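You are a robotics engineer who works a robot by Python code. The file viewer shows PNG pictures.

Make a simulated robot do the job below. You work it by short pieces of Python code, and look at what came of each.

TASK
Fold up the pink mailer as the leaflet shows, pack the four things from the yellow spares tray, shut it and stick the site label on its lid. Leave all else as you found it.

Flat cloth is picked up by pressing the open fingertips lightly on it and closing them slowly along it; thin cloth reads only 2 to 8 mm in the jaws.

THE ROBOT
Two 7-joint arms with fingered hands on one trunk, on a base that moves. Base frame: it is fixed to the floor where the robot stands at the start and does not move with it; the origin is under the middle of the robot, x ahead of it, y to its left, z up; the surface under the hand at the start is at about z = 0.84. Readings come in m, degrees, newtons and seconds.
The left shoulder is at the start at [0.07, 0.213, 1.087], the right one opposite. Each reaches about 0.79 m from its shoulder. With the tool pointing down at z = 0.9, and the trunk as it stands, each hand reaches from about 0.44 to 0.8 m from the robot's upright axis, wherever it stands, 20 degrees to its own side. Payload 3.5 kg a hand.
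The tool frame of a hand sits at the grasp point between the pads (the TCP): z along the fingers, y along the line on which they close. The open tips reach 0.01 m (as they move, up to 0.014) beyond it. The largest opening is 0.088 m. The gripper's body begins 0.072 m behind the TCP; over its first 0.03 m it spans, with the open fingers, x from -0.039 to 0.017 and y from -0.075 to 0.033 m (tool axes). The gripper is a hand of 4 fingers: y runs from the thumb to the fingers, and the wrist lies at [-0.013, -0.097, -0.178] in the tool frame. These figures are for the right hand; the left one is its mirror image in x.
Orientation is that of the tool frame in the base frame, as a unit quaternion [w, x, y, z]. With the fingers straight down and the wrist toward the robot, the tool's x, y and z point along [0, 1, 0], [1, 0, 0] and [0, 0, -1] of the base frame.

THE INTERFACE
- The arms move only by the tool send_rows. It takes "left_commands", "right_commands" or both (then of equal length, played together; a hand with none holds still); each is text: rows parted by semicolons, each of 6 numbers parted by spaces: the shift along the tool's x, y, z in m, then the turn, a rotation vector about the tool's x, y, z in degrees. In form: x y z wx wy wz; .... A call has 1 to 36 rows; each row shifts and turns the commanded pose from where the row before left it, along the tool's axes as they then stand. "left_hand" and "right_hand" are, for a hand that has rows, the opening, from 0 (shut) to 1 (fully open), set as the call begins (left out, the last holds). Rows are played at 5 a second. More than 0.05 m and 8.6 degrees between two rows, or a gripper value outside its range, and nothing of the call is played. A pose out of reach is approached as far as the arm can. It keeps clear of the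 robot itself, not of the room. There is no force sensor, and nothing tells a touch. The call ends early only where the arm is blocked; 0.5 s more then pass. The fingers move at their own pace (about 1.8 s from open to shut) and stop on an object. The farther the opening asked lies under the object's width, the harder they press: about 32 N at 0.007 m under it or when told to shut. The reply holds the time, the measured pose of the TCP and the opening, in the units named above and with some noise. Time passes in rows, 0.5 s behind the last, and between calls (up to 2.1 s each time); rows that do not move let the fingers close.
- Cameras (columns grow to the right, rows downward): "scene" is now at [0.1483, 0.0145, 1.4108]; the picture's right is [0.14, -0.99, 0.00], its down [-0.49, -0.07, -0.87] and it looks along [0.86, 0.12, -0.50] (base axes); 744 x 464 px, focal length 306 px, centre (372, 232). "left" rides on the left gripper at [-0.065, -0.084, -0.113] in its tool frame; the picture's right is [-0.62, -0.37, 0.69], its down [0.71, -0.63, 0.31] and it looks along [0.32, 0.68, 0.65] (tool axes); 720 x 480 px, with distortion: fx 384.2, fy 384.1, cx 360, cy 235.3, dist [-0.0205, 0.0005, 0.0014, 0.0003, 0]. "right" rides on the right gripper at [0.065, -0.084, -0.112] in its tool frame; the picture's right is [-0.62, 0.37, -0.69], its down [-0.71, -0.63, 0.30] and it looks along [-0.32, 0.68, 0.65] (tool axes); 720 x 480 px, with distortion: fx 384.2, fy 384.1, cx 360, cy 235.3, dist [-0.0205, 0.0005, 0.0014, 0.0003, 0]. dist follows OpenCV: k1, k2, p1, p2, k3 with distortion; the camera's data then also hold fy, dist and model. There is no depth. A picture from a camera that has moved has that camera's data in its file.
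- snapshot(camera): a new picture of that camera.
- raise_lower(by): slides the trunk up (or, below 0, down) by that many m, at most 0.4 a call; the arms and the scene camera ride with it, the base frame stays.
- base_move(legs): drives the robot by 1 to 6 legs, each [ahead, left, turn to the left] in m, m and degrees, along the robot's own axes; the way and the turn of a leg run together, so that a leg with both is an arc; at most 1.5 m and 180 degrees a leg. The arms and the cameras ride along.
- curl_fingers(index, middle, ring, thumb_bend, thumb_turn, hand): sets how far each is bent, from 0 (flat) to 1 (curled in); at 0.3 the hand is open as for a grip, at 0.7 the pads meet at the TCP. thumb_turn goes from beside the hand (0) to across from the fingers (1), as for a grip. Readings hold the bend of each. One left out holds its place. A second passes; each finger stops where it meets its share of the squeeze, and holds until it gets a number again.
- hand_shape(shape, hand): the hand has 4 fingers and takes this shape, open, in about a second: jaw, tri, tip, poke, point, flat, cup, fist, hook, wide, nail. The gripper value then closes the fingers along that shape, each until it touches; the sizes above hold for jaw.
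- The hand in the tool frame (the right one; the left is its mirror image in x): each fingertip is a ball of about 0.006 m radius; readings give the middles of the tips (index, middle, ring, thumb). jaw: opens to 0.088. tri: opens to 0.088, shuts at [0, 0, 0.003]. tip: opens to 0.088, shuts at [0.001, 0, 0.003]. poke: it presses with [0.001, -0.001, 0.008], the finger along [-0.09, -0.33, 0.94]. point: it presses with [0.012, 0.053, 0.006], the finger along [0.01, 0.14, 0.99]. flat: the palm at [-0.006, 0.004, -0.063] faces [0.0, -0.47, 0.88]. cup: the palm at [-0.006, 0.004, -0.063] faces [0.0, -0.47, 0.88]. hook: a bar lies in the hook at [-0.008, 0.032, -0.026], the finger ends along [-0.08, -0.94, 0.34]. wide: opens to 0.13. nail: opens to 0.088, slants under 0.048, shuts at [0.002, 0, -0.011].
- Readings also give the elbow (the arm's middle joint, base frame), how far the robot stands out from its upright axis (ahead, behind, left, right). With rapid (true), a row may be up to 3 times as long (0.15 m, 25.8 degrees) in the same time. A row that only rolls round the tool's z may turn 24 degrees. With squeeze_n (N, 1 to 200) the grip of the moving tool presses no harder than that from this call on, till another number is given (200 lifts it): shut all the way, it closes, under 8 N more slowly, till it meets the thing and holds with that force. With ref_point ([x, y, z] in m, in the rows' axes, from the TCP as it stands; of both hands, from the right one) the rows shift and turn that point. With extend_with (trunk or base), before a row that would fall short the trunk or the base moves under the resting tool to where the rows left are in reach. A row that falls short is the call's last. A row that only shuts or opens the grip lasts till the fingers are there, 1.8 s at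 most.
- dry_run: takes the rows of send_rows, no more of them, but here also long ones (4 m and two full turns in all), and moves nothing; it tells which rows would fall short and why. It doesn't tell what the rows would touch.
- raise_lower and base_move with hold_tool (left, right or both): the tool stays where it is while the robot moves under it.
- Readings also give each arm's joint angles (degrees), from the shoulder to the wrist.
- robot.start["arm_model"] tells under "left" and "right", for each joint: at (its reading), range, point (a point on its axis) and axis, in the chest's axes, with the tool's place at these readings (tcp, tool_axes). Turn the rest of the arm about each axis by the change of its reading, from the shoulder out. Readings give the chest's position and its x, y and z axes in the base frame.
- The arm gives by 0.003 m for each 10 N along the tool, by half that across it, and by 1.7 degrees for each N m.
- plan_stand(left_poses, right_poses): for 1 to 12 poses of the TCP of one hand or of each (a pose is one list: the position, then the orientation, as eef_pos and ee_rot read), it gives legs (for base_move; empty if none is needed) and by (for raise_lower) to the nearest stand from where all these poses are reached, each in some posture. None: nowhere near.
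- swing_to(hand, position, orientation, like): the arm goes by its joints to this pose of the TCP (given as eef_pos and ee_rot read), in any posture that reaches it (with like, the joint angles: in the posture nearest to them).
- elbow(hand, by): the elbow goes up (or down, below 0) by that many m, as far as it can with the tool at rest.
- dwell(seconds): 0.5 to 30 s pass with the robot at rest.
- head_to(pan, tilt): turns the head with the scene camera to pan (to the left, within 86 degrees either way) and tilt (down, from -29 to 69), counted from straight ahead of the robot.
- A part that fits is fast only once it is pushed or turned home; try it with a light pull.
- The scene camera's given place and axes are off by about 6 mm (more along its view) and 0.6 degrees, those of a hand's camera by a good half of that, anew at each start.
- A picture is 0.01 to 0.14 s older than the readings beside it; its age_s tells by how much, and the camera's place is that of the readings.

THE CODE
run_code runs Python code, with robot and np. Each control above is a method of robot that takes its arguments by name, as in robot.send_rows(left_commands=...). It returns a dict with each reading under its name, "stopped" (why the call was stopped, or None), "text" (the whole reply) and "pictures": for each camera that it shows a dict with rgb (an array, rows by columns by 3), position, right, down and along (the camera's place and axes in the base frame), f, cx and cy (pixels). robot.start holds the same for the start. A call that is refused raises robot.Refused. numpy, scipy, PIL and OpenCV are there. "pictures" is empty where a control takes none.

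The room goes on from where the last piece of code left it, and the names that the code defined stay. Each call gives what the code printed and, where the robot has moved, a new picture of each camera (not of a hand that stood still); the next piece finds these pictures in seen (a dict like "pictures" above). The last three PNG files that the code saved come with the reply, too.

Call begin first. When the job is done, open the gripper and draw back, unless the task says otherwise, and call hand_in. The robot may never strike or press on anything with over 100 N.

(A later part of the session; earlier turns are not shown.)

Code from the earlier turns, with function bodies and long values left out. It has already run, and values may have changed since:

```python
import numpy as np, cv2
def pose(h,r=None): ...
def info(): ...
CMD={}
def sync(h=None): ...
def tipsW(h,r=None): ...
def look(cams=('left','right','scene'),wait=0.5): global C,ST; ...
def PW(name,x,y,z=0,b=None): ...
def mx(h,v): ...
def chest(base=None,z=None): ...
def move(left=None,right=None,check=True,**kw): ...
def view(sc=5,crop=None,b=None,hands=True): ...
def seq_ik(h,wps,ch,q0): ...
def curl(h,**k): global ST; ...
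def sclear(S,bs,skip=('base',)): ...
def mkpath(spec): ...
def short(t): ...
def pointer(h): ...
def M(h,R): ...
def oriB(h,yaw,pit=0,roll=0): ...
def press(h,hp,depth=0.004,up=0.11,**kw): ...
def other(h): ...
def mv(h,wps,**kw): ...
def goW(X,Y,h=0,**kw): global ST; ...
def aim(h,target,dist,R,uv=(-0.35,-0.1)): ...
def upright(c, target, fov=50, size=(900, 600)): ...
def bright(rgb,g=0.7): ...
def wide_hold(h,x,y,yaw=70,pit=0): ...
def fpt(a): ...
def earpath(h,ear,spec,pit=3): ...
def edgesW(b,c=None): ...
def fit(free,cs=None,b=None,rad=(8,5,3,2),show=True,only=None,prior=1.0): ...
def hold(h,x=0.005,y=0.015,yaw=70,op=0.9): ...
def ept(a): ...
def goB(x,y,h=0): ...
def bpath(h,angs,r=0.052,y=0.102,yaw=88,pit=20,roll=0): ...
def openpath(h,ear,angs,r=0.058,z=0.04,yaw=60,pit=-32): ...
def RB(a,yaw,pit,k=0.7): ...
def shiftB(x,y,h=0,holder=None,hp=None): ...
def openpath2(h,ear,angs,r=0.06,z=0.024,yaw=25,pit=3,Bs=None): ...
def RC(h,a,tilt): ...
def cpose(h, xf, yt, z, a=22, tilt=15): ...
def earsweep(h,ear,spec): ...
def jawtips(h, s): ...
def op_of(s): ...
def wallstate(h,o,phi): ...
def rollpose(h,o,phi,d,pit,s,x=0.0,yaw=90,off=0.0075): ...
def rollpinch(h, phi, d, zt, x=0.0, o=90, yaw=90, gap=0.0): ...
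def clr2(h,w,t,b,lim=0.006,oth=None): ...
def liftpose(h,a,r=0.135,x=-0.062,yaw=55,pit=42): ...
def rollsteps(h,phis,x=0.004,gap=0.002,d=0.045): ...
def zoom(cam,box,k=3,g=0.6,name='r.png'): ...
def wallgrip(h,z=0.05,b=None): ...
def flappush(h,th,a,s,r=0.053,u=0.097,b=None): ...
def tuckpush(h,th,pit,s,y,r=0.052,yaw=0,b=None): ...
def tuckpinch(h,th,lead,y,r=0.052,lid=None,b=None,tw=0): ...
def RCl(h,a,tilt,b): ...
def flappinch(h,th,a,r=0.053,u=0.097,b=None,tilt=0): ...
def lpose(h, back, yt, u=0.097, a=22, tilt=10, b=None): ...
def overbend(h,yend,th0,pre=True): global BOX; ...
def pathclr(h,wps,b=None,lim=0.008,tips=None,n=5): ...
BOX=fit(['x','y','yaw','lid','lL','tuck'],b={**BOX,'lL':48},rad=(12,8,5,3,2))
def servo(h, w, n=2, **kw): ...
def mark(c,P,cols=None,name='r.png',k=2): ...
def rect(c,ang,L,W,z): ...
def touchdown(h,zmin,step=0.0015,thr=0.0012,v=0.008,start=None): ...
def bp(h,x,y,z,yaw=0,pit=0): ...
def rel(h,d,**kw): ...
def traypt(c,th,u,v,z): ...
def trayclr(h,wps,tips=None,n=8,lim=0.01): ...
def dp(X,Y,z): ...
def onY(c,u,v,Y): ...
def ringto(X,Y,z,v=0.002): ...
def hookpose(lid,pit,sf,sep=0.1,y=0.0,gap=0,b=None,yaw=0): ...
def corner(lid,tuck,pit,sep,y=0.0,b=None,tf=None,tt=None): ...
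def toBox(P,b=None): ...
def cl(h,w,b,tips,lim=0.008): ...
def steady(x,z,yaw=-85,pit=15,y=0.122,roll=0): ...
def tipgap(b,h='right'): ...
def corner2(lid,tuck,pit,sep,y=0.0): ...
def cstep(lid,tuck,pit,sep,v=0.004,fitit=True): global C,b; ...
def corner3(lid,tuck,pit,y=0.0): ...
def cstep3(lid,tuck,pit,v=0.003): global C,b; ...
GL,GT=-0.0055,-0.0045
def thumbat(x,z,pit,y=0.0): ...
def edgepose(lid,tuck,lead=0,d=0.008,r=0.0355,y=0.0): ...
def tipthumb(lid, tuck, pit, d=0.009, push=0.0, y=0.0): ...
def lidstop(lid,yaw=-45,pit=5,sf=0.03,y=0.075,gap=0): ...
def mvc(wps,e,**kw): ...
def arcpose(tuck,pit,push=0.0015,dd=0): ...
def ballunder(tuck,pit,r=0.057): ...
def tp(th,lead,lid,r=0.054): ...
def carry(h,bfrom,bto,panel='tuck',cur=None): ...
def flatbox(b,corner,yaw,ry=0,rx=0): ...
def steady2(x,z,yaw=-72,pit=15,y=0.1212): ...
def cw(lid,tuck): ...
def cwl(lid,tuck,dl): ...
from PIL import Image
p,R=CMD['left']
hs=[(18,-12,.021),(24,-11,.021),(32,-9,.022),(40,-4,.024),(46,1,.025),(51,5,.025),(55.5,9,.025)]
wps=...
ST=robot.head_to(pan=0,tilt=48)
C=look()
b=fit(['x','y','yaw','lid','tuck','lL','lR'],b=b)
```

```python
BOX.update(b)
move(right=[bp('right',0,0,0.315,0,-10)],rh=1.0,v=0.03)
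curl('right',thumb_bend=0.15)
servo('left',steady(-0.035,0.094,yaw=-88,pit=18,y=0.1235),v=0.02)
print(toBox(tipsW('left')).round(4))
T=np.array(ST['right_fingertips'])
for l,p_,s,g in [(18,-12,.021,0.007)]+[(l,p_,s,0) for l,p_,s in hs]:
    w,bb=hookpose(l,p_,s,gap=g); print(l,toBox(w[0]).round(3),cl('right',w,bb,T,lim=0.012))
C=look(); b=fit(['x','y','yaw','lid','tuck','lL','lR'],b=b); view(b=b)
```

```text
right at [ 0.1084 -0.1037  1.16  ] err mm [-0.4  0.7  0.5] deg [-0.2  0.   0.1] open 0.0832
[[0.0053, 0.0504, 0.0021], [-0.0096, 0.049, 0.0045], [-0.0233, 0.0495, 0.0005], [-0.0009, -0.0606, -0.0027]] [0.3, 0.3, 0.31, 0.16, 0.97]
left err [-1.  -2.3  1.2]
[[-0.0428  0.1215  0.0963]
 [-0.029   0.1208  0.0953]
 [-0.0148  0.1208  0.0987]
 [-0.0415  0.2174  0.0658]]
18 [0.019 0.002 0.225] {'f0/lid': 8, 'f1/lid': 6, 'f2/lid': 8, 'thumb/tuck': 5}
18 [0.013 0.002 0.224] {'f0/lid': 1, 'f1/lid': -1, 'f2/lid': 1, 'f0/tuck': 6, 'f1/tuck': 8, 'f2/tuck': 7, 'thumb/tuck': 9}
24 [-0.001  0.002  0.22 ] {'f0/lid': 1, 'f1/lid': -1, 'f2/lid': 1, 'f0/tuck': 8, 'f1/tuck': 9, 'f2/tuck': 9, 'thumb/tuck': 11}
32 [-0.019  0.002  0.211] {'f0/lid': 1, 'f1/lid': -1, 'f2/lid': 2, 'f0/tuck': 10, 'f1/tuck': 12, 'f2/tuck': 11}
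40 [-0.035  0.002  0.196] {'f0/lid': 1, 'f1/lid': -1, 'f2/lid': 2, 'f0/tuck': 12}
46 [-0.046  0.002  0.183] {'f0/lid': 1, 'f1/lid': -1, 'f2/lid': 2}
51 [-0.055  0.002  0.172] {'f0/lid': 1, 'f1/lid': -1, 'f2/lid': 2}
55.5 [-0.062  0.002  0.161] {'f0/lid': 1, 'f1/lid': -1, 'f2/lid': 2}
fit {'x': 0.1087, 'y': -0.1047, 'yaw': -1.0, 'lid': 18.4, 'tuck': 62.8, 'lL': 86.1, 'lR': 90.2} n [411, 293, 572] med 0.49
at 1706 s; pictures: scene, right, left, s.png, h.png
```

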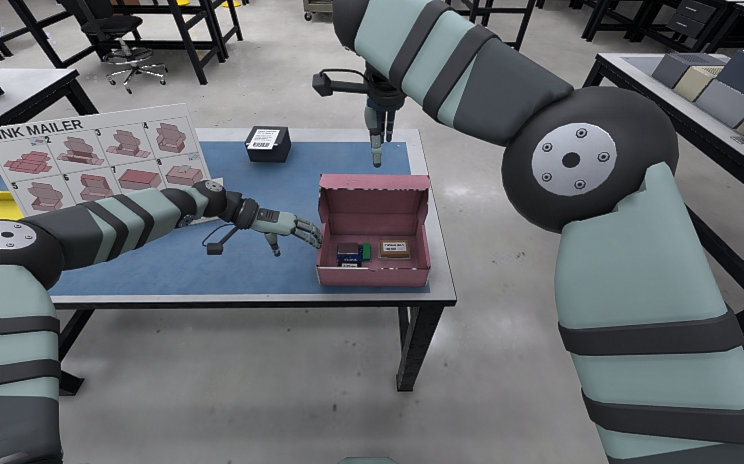

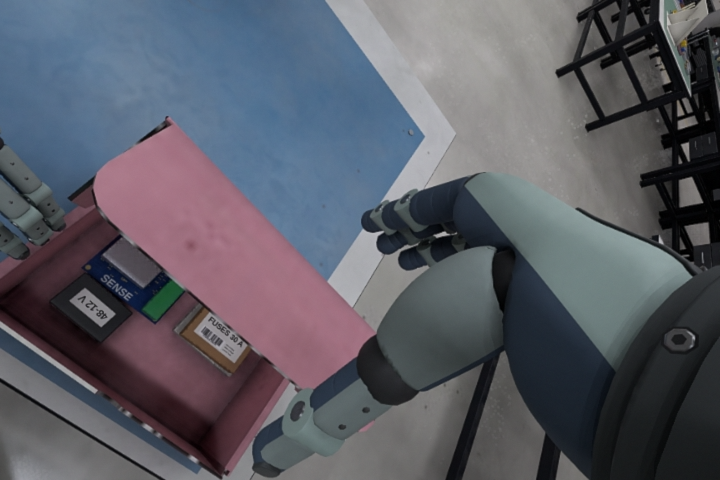

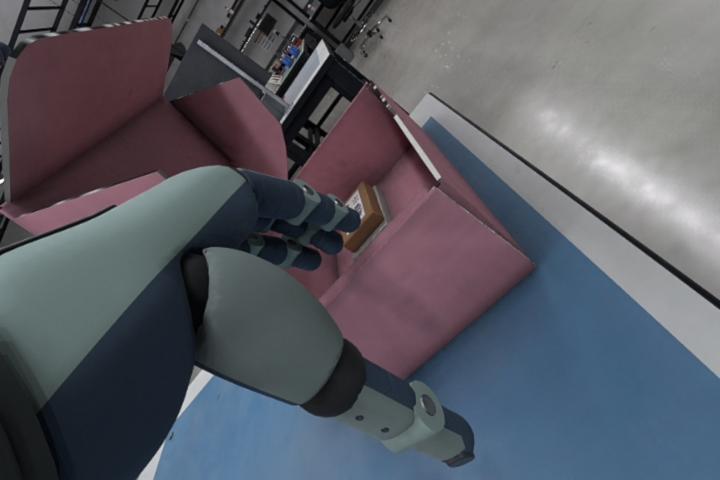

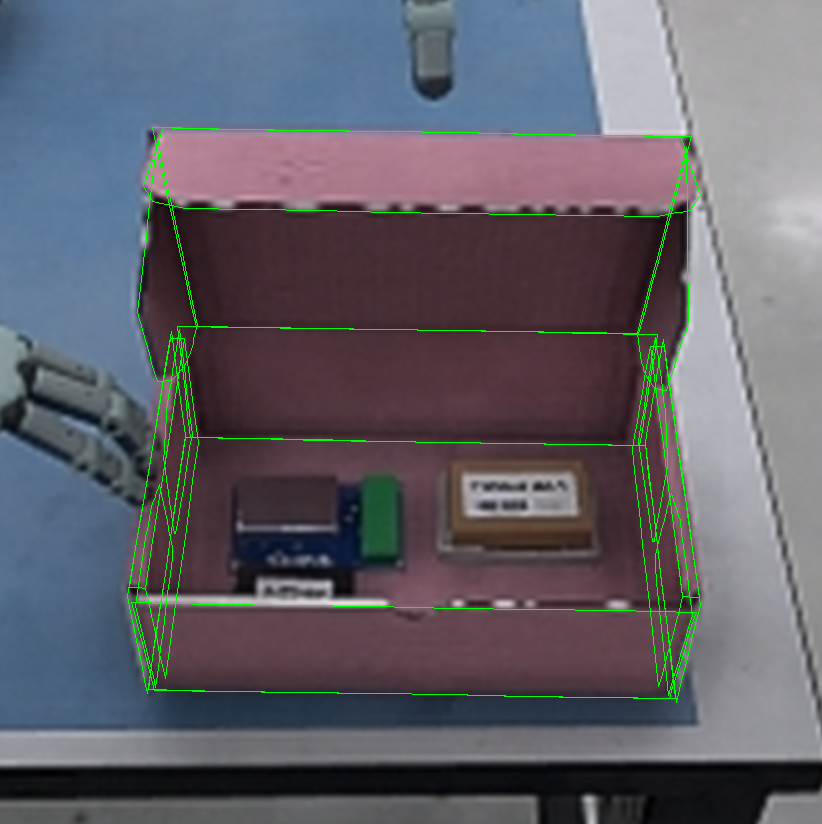

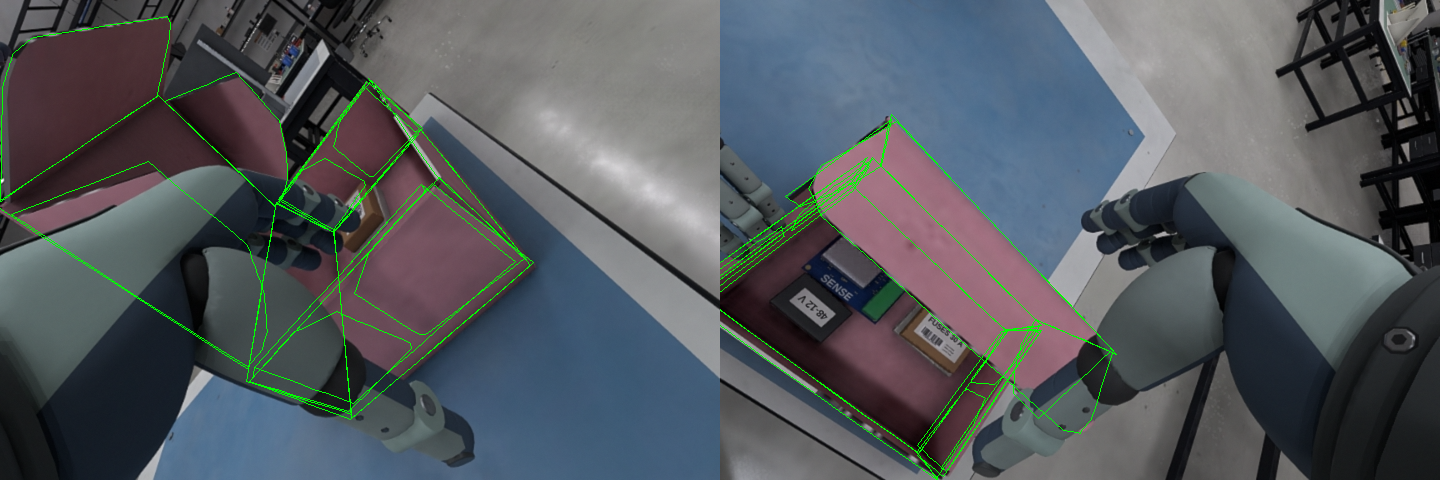

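```python
rel('left',[0,0.0028,-0.006],v=0.01,quiet=True)
for i in range(5):
    rel('left',[0,0,-0.002],v=0.005,quiet=True); t=toBox(tipsW('left')); print(t[1].round(4),t[0].round(4),((pose('left')[0]-CMD['left'][0])*1000).round(1))
    if t[1][2]<0.0842: break
```

```text
[-0.0282  0.1233  0.087 ] [-0.042  0.124  0.088] [-0.  -0.2  1.6]
[-0.0273  0.1241  0.0839] [-0.0411  0.1248  0.0849] [0.9 0.5 0.5]
at 1708 s; pictures: scene, left
```

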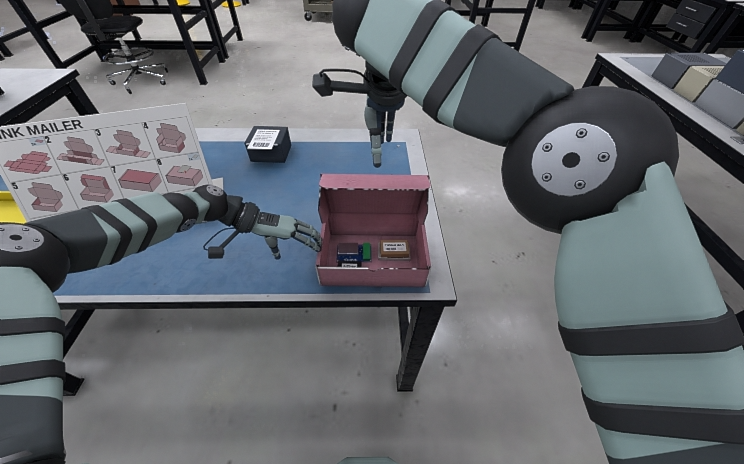

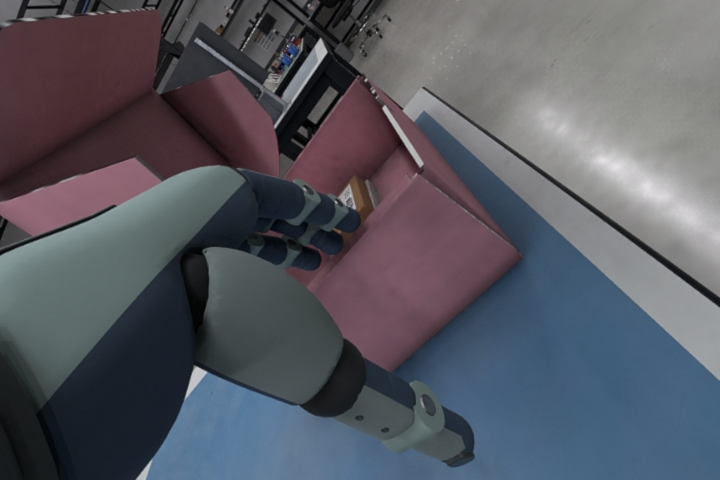

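```python
rel('left',[0,-0.001,-0.003],v=0.005,quiet=True); t=toBox(tipsW('left')); print(t.round(4),((pose('left')[0]-CMD['left'][0])*1000).round(1))
w0,_=hookpose(18,-12,.021,gap=0.007)
move(right=[(w0[0]+np.array([0,0,0.04]),w0[1]),w0],v=0.025)
C=look(); b=fit(['x','y','yaw','lid','tuck'],b=b); tipgap(b)
move(right=[hookpose(l,p_,s)[0] for l,p_,s in hs[1:3]],v=0.012,w=3)
C=look(); b=fit(['x','y','yaw','lid','tuck','lL','lR'],b={**b,'lid':30}); tipgap(b); view(b=b)
```

```text
[[-0.0406  0.1246  0.0823]
 [-0.0269  0.1238  0.0813]
 [-0.0127  0.1238  0.0847]
 [-0.0393  0.2204  0.0518]] [1.3 1.3 0.9]
right at [ 0.1289 -0.1052  1.0699] err mm [ 0.6 -2.4  0.1] deg [-0.1  0.2  0.1] open 0.095
fit {'x': 0.1092, 'y': -0.1043, 'yaw': -0.9, 'lid': 18.3, 'tuck': 62.2} n [387, 178, 539] med 0.49
lid along [-0.0194 -0.021  -0.0176] gap [8.9 6.6 8.8]
tuck along [0.0876] gap [-16.]
right at [ 0.0886 -0.1029  1.0558] err mm [-1.3 -0.8  0.8] deg [-0.3  0.1  0.1] open 0.095
fit {'x': 0.1092, 'y': -0.1042, 'yaw': -1.2, 'lid': 31.0, 'tuck': 63.4, 'lL': 86.1, 'lR': 90.3} n [389, 185, 523] med 0.52
lid along [-0.0199 -0.0201 -0.018 ] gap [-3.  -4.  -2.7]
tuck along [0.096] gap [-1.4]
at 1713 s; pictures: scene, right, s.png, h.png
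```

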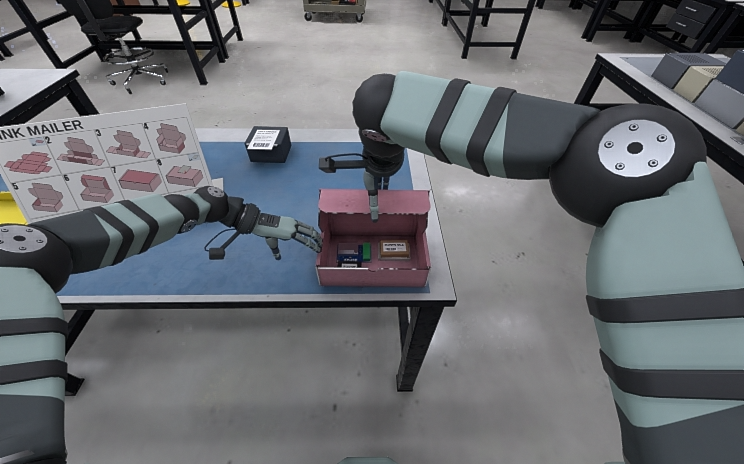

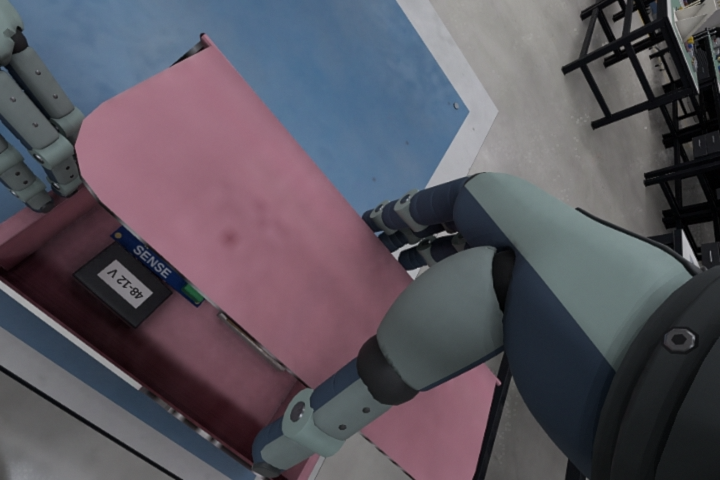

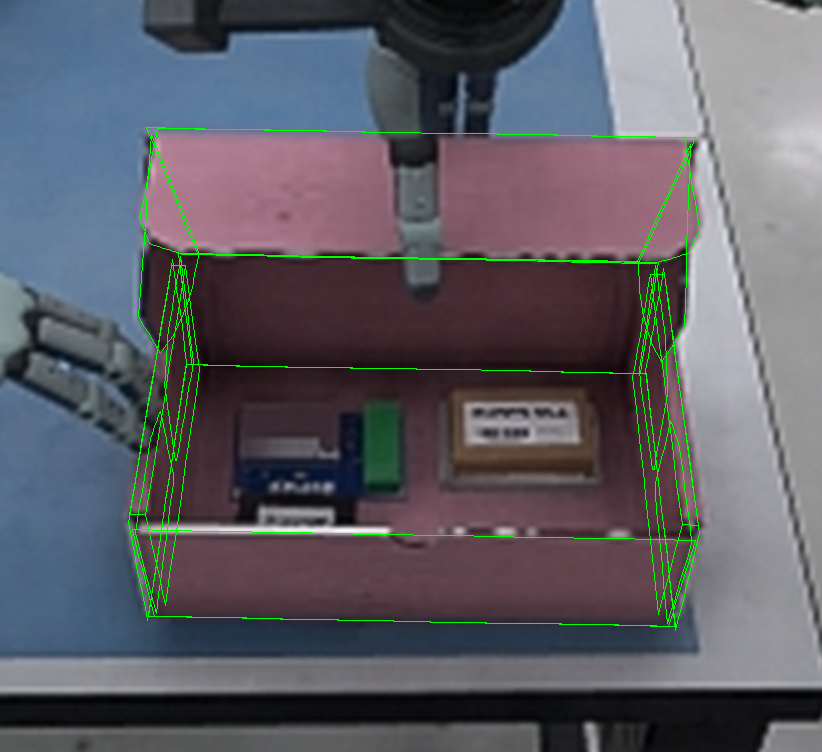

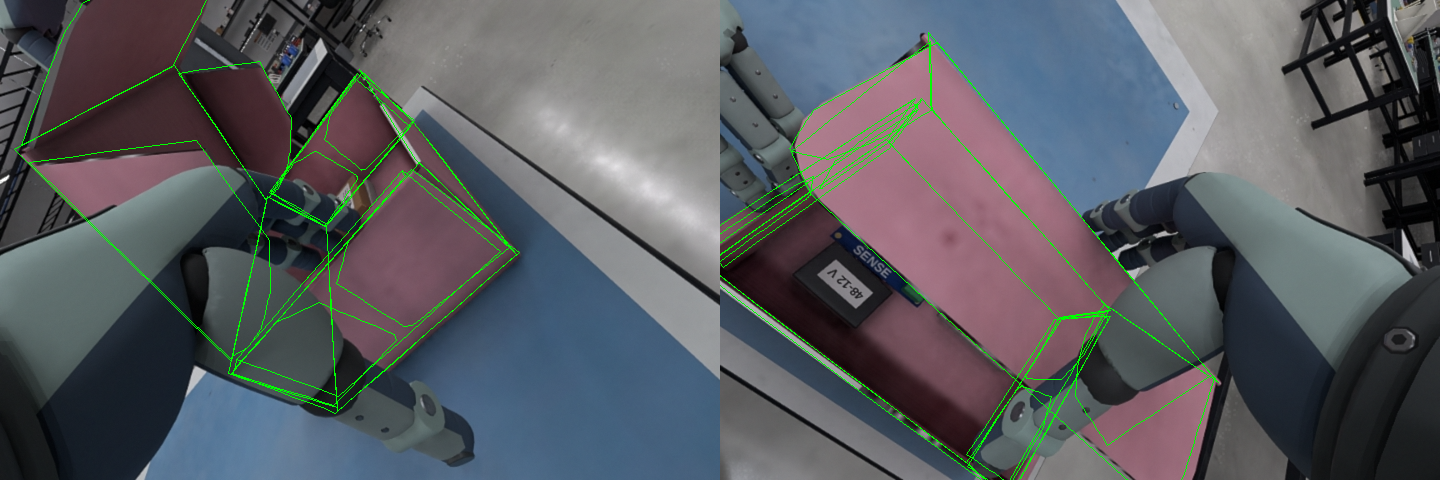

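```python
rel('left',[0,-0.0008,-0.0015],v=0.005,quiet=True); t=toBox(tipsW('left')); print(t[:3].round(4),((pose('left')[0]-CMD['left'][0])*1000).round(1),ST['left_fingertips'])
move(right=[hookpose(l,p_,s)[0] for l,p_,s in hs[3:5]],v=0.01,w=3)
C=look(); b=fit(['x','y','yaw','lid','tuck','lL','lR','B'],b={**b,'lid':44}); tipgap(b)
move(right=[hookpose(l,p_,s)[0] for l,p_,s in hs[5:]],v=0.008,w=3)
C=look(); b=fit(['x','y','yaw','lid','tuck','lL','lR','B'],b={**b,'lid':53}); tipgap(b); view(b=b)
```

```text
[[-0.0416  0.1223  0.0841]
 [-0.0269  0.1214  0.0832]
 [-0.0136  0.1215  0.0866]] [ 0.5 -0.2  3.9] [[-0.005, 0.0488, 0.0018], [0.0096, 0.0499, 0.0031], [0.0229, 0.0513, 0.0], [0.0001, -0.0517, 0.0012]]
right at [ 0.0626 -0.1034  1.0284] err mm [-0.2 -1.8  1.2] deg [-0.1 -0.2  0. ] open 0.0954
fit {'x': 0.1092, 'y': -0.1039, 'yaw': -0.9, 'lid': 47.7, 'tuck': 58.8, 'lL': 86.7, 'lR': 87.9, 'B': 83.3} n [356, 180, 286] med 0.49
lid along [-0.0213 -0.0215 -0.0195] gap [-1.7 -2.8 -1.4]
tuck along [0.093] gap [-1.1]
right at [ 0.0463 -0.1025  1.0043] err mm [-0.9 -1.2 -1.2] deg [ 0.2 -0.1  0.2] open 0.0954
fit {'x': 0.1091, 'y': -0.1028, 'yaw': -0.9, 'lid': 56.4, 'tuck': 62.5, 'lL': 91.1, 'lR': 85.8, 'B': 83.8} n [342, 161, 200] med 0.58
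lid along [-0.0213 -0.0215 -0.0195] gap [-1.7 -2.8 -1.3]
tuck along [0.0918] gap [6.9]
at 1717 s; pictures: scene, right, s.png, h.png
```

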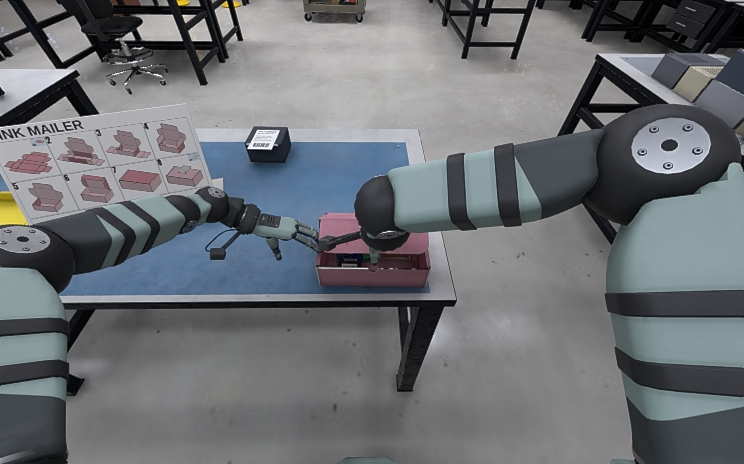

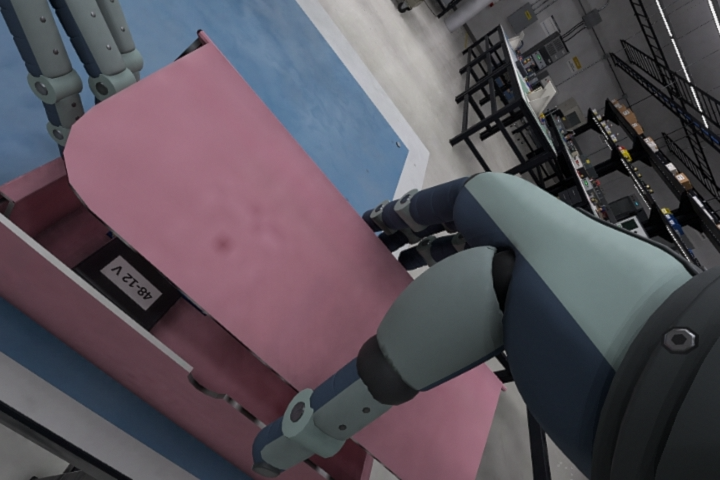

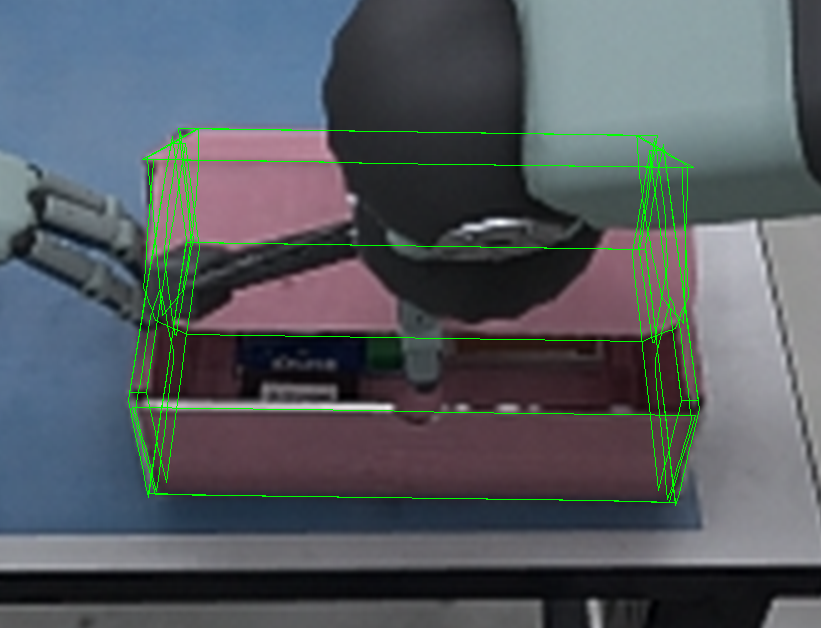

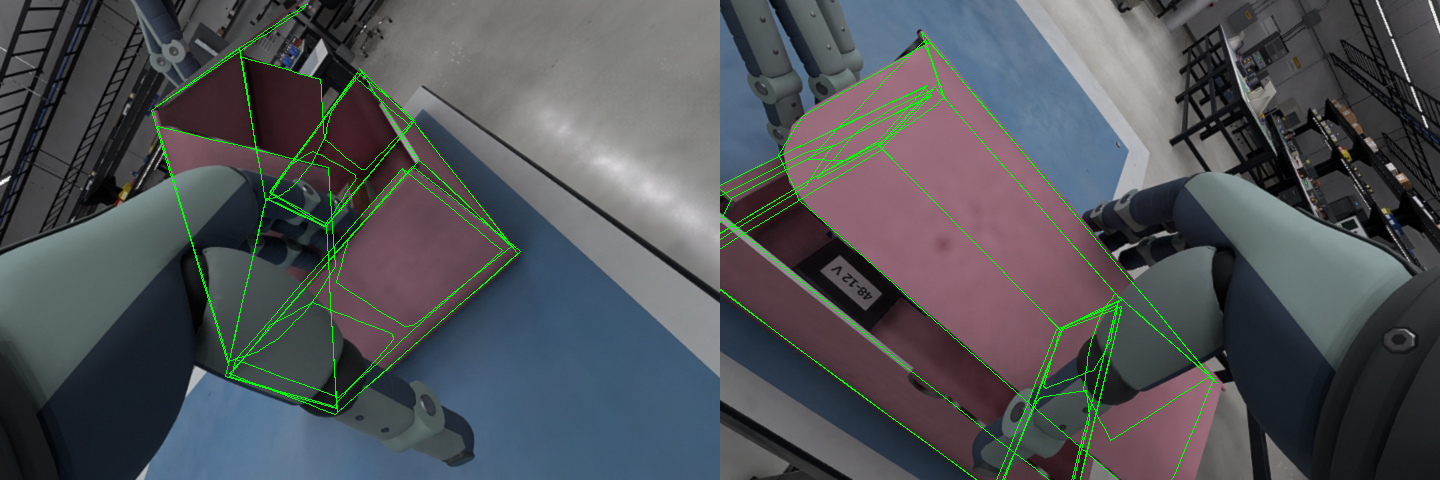

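```python
for B_ in (84,86,88):
    bb=fit(['x','y','yaw','lid','tuck'],b={**b,'B':B_,'lid':140.2-B_}); print(B_,'crease',toBox(PW('tuck',0.312,0,0,bb),bb).round(4)[[0,2]],'tip',toBox(PW('tuck',0.3845,0,0,bb),bb).round(4)[[0,2]]); tipgap(bb)
print(GL,GT, toBox(tipsW('right')).round(4))
zoom('left',(100,0,560,440),2,name='l.png')
```

```text
fit {'x': 0.1092, 'y': -0.1028, 'yaw': -0.9, 'lid': 56.0, 'tuck': 62.7} n [322, 161, 200] med 0.60
84 crease [-0.0325  0.1775] tip [-0.0994  0.1494]
lid along [-0.0215 -0.0217 -0.0198] gap [-1.8 -2.9 -1.4]
tuck along [0.0918] gap [6.8]
fit {'x': 0.1094, 'y': -0.1033, 'yaw': -0.8, 'lid': 53.5, 'tuck': 60.7} n [351, 173, 202] med 0.63
86 crease [-0.0343  0.1788] tip [-0.1024  0.1537]
lid along [-0.0236 -0.0237 -0.0218] gap [-1.5 -2.6 -1.2]
tuck along [0.0912] gap [0.9]
fit {'x': 0.1092, 'y': -0.1041, 'yaw': -0.7, 'lid': 50.9, 'tuck': 58.5} n [325, 172, 202] med 0.61
88 crease [-0.036   0.1801] tip [-0.1052  0.1585]
lid along [-0.0258 -0.0259 -0.0239] gap [-1.2 -2.2 -0.9]
tuck along [0.0903] gap [-5.4]
-0.0055 -0.0045 [[-0.012   0.0065  0.168 ]
 [-0.0125 -0.0081  0.1671]
 [-0.0131 -0.0222  0.1694]
 [-0.1224 -0.0002  0.1552]]
at 1717 s; pictures: l.png
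```

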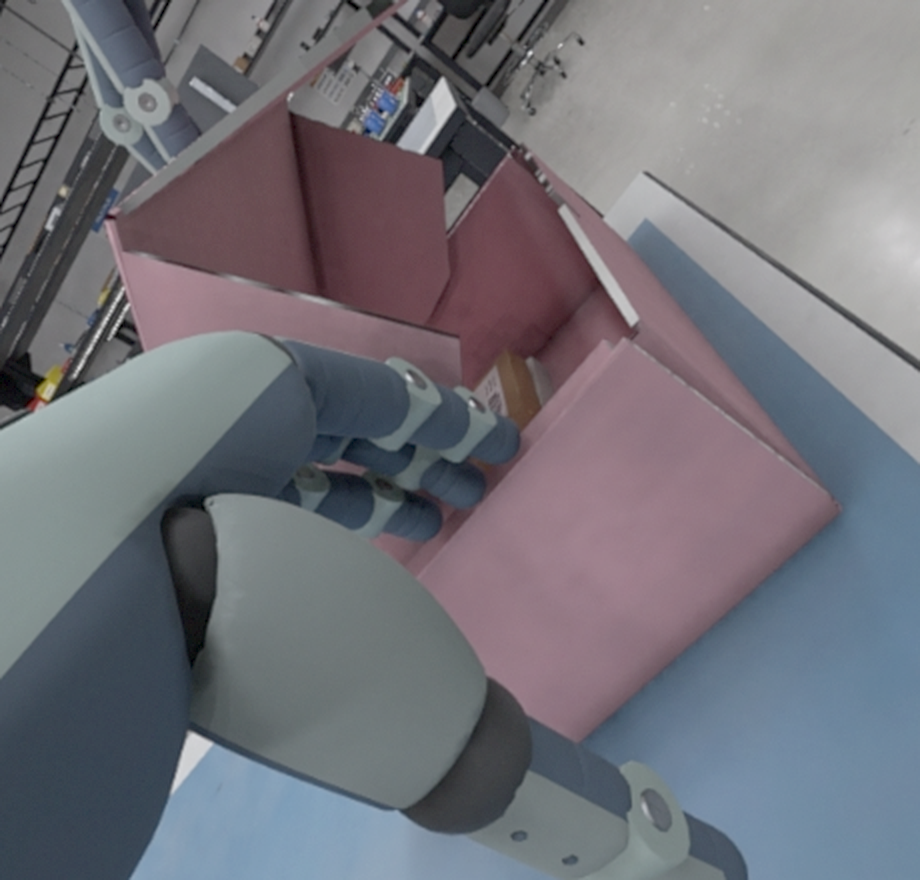

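```python
b=fit(['x','y','yaw','lid','tuck'],b={**b,'B':85,'lid':55}); BOX.update(b)
GL,GT=-0.003,-0.003
for a in [(55,62,9,0.1),(55,70,10,0.1),(55,81,12,0.094),(55,89,14,0.085),(57,94,17,0.085),(61,101,19,0.085),(65,101,17,0.085),(71,99,13,0.085),(76,96,10,0.085),(76,101.5,10,0.085)]:
    w,bb,sf,r=corner2(*a); print(a,toBox(w[0]).round(4)[[0,2]],'sf %.3f r %.3f'%(sf,r),'tip',toBox(PW('tuck',0.3845,0,0,bb),bb).round(4)[[0,2]],'thumb',toBox(w[0]+w[1]@np.array([0,-a[3]/2,0.002])).round(4)[[0,2]])
print(toBox(CMD['right'][0]).round(4))
```

```text
fit {'x': 0.1093, 'y': -0.103, 'yaw': -0.9, 'lid': 54.8, 'tuck': 61.4} n [344, 166, 202] med 0.59
(55, 62, 9, 0.1) [-0.0629  0.1613] sf 0.022 r 0.080 tip [-0.101   0.1505] thumb [-0.112   0.1515]
(55, 70, 10, 0.1) [-0.0549  0.1537] sf 0.032 r 0.076 tip [-0.0966  0.1414] thumb [-0.1038  0.1431]
(55, 81, 12, 0.094) [-0.0448  0.1468] sf 0.040 r 0.068 tip [-0.0885  0.1301] thumb [-0.0904  0.1351]
(55, 89, 14, 0.085) [-0.0387  0.145 ] sf 0.042 r 0.061 tip [-0.0814  0.1229] thumb [-0.0794  0.1328]
(57, 94, 17, 0.085) [-0.0373  0.1372] sf 0.046 r 0.061 tip [-0.0778  0.1133] thumb [-0.0774  0.1229]
(61, 101, 19, 0.085) [-0.0333  0.1244] sf 0.055 r 0.059 tip [-0.0719  0.0979] thumb [-0.0728  0.1086]
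(65, 101, 17, 0.085) [-0.0326  0.1175] sf 0.061 r 0.053 tip [-0.073   0.0869] thumb [-0.0727  0.1031]
(71, 99, 13, 0.085) [-0.0324  0.1097] sf 0.067 r 0.042 tip [-0.0755  0.0709] thumb [-0.0734  0.0982]
(76, 96, 10, 0.085) [-0.0331  0.1042] sf 0.070 r 0.032 tip [-0.078   0.0577] thumb [-0.0746  0.0949]
(76, 101.5, 10, 0.085) [-0.0298  0.1031] sf 0.073 r 0.032 tip [-0.0712  0.0564] thumb [-0.0713  0.0937]
[-0.0622  0.0008  0.161 ]
at 1717 s; pictures: none, as the robot has not moved
```

```python
p,R=CMD['right']; tf=np.array([-0.002,0.05,0.003]); P=p+R@tf
R1=oriB('right',0,1); move(right=[(P-R1@tf,R1)],v=0.008,w=3)
curl('right',thumb_bend=0.43)
C=look(); b=fit(['x','y','yaw','lid','tuck'],b=b); tipgap(b); print(toBox(tipsW('right')).round(4))
for a in [(55,64,5),(55,75,9),(55,89,14),(57,94,17),(61,99,19),(65,99,17),(71,99,13)]:
    w,bb,sf,r=corner3(*a); print(a,toBox(w[0]).round(4)[[0,2]],'sf %.3f r %.3f'%(sf,r),cl('right',w,bb,np.array(ST['right_fingertips']),lim=0.004))
view(b=b)
```

```text
right at [ 0.0463 -0.1024  1.0122] err mm [-0.7 -0.9 -0.3] deg [-0.1 -0.3 -0.1] open 0.0954
[[0.0053, 0.0504, 0.0021], [-0.0086, 0.0509, 0.003], [-0.0233, 0.0495, 0.0005], [0.0024, -0.0374, 0.0027]] [0.3, 0.3, 0.31, 0.39, 0.97]
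fit {'x': 0.1096, 'y': -0.1039, 'yaw': -0.9, 'lid': 54.8, 'tuck': 63.5} n [324, 259, 251] med 0.57
lid along [-0.0231 -0.024  -0.0212] gap [-2.8 -3.1 -2.2]
tuck along [0.0671] gap [6.4]
[[-0.0127  0.0049  0.1667]
 [-0.0122 -0.009   0.1659]
 [-0.0137 -0.0237  0.1684]
 [-0.1004  0.0022  0.1642]]
(55, 64, 5) [-0.06    0.1609] sf 0.026 r 0.065 {'f0/lid': -3, 'f1/lid': -3, 'f2/lid': -2, 'thumb/tuck': -3}
(55, 75, 9) [-0.054   0.1526] sf 0.033 r 0.063 {'f0/lid': -2, 'f1/lid': -3, 'f2/lid': -2, 'thumb/tuck': -3}
(55, 89, 14) [-0.0459  0.1421] sf 0.042 r 0.064 {'f0/lid': -2, 'f1/lid': -3, 'f2/lid': -2, 'thumb/tuck': -2}
(57, 94, 17) [-0.0442  0.1337] sf 0.046 r 0.064 {'f0/lid': -3, 'f1/lid': -3, 'f2/lid': -2, 'thumb/tuck': -3}
(61, 99, 19) [-0.0416  0.1217] sf 0.054 r 0.062 {'f0/lid': -3, 'f1/lid': -3, 'f2/lid': -2, 'thumb/tuck': -2}
(65, 99, 17) [-0.0406  0.1147] sf 0.060 r 0.057 {'f0/lid': -3, 'f1/lid': -3, 'f2/lid': -2, 'thumb/tuck': -2}
(71, 99, 13) [-0.0383  0.1063] sf 0.069 r 0.045 {'f0/lid': -3, 'f1/lid': -3, 'f2/lid': -2, 'thumb/tuck': -3}
at 1720 s; pictures: scene, right, s.png, h.png
```

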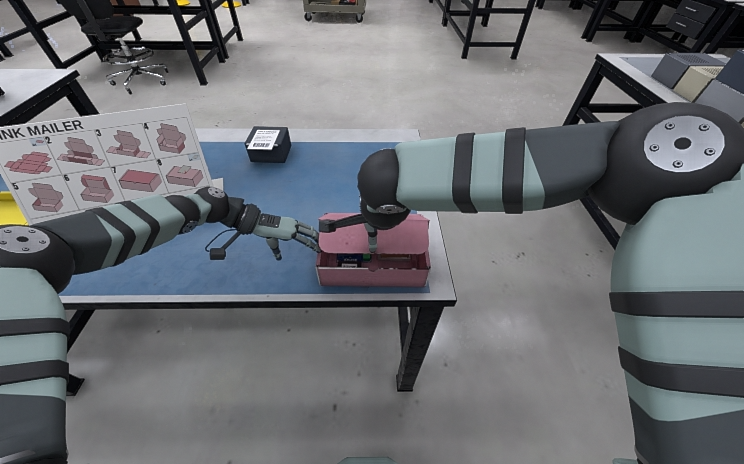

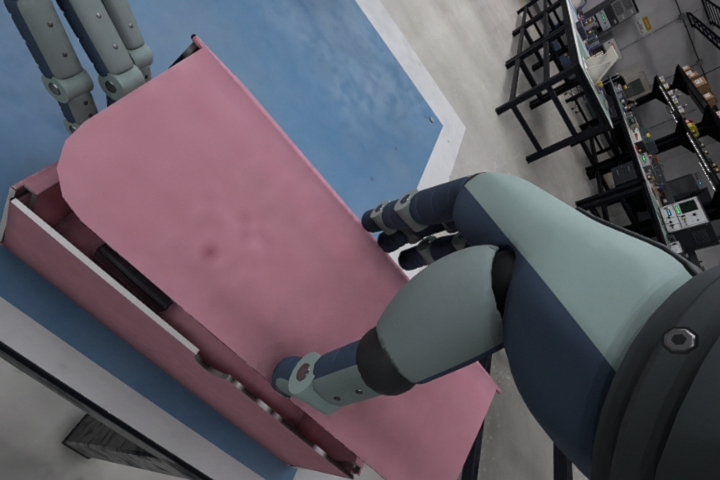

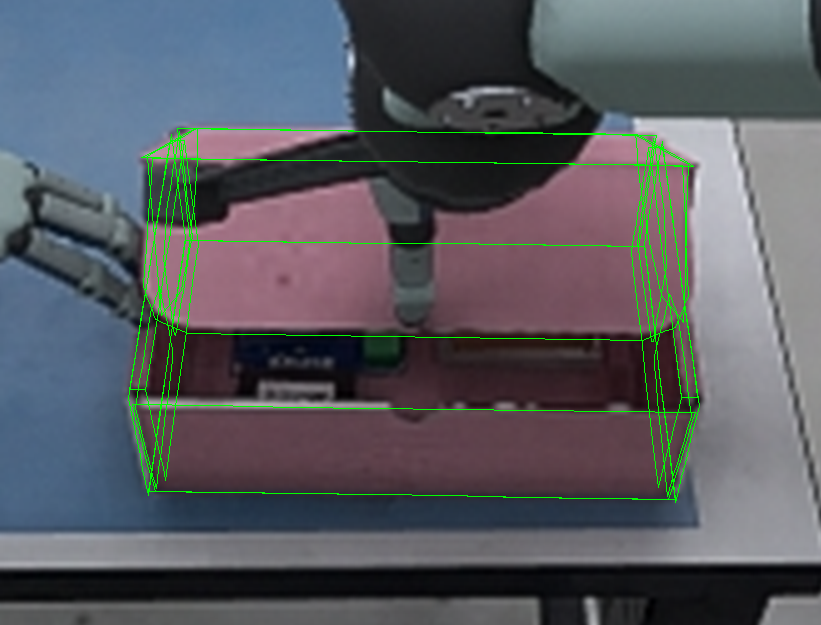

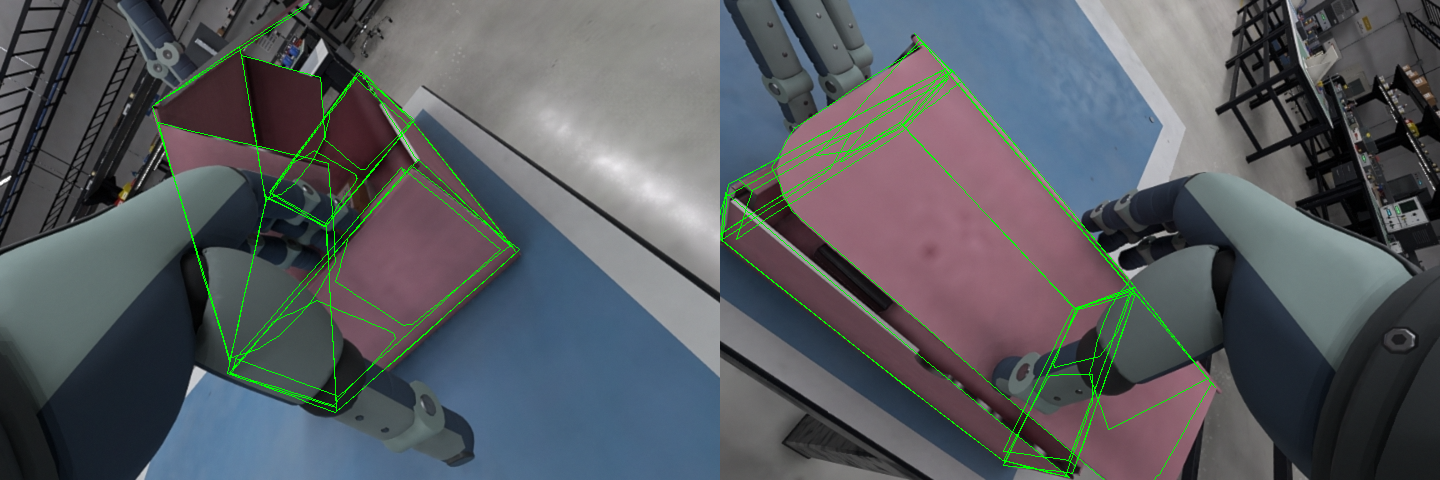

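```python
cstep3(55,64,4,v=0.005)
cstep3(55,76,8,v=0.005)
cstep3(55,89,12,v=0.005)
view(b=b)
```

```text
goal [-0.0588  0.      0.1608] from [-0.0624  0.0006  0.168 ] sf 0.028 r 0.064
[[0.0053, 0.0504, 0.0021], [-0.0086, 0.0507, 0.0024], [-0.0233, 0.0495, 0.0005], [0.0027, -0.037, 0.0025]]
fit {'x': 0.1096, 'y': -0.1029, 'yaw': -0.9, 'lid': 55.4, 'tuck': 63.3} n [320, 168, 243] med 0.56
lid along [-0.0275 -0.0279 -0.0257] gap [-3.6 -3.5 -2.9]
tuck along [0.0663] gap [-0.7]
tip [-0.1009  0.1475] thumb [-0.0978  0.0014  0.1562]
goal [-0.0521 -0.      0.1518] from [-0.0588  0.      0.1608] sf 0.036 r 0.061
[[0.0053, 0.0504, 0.0021], [-0.0086, 0.0507, 0.0024], [-0.0233, 0.0495, 0.0005], [0.0017, -0.0372, 0.0034]]
fit {'x': 0.1095, 'y': -0.1027, 'yaw': -0.9, 'lid': 55.8, 'tuck': 75.3} n [367, 169, 242] med 0.61
lid along [-0.0372 -0.0375 -0.0353] gap [-1.4 -1.4 -0.9]
tuck along [0.0619] gap [-1.7]
tip [-0.0938  0.1332] thumb [-0.0884  0.0015  0.1442]
goal [-0.0449  0.      0.1427] from [-0.0521 -0.      0.1518] sf 0.044 r 0.062
[[0.0053, 0.0504, 0.0021], [-0.0086, 0.0507, 0.0024], [-0.0233, 0.0495, 0.0005], [0.0027, -0.0382, 0.0019]]
fit {'x': 0.1091, 'y': -0.104, 'yaw': -1.2, 'lid': 56.7, 'tuck': 86.3} n [388, 149, 201] med 0.61
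lid along [-0.0466 -0.0471 -0.045 ] gap [-1.3 -1.2 -0.9]
tuck along [0.0624] gap [-1.3]
tip [-0.0852  0.1203] thumb [-0.0832  0.0029  0.1319]
at 1726 s; pictures: scene, right, s.png, h.png
```

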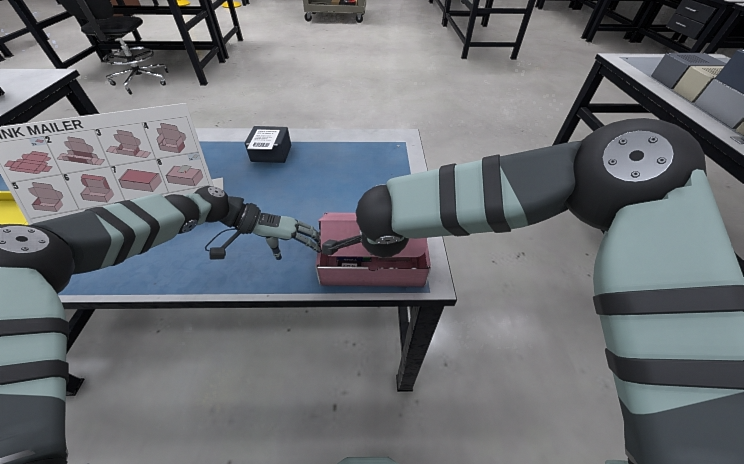

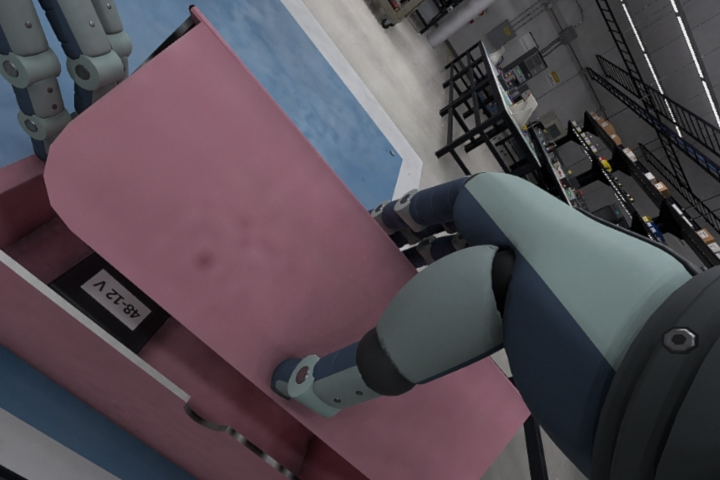

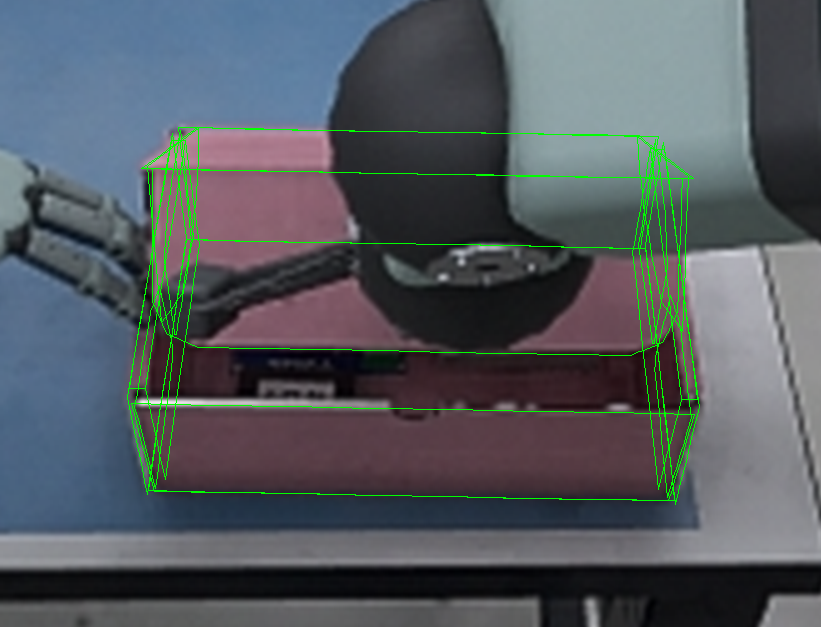

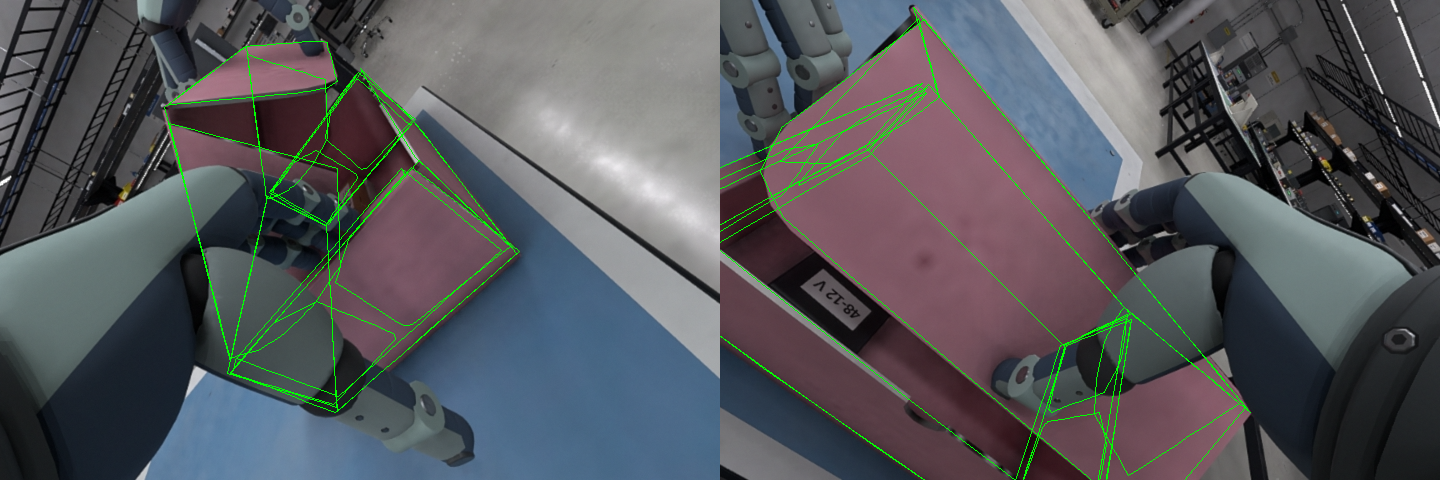

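```python
GL,GT=-0.0015,-0.002
cstep3(58,94,15,v=0.004)
cstep3(62,99,16,v=0.004)
view(b=b)
```

```text
goal [-0.0421  0.      0.1331] from [-0.0449  0.      0.1427] sf 0.051 r 0.062
[[0.0053, 0.0504, 0.0021], [-0.0086, 0.0507, 0.0024], [-0.0233, 0.0495, 0.0005], [0.0024, -0.038, 0.0023]]
fit {'x': 0.1092, 'y': -0.1039, 'yaw': -1.2, 'lid': 58.6, 'tuck': 91.9} n [370, 136, 164] med 0.62
lid along [-0.0516 -0.0521 -0.05  ] gap [-0.7 -0.6 -0.3]
tuck along [0.0621] gap [-1.8]
tip [-0.081   0.1101] thumb [-0.0799  0.0016  0.1219]
goal [-0.0394 -0.      0.1221] from [-0.0421  0.      0.1331] sf 0.059 r 0.059
[[0.0053, 0.0504, 0.0021], [-0.0086, 0.0507, 0.0024], [-0.0233, 0.0495, 0.0005], [0.0024, -0.038, 0.0023]]
fit {'x': 0.1093, 'y': -0.1031, 'yaw': -1.0, 'lid': 61.4, 'tuck': 95.2} n [343, 130, 158] med 0.62
lid along [-0.0601 -0.0606 -0.0584] gap [-2.6 -2.5 -2.2]
tuck along [0.0624] gap [-4.7]
tip [-0.0788  0.0999] thumb [-0.0765  0.0012  0.1101]
at 1729 s; pictures: scene, right, s.png, h.png
```

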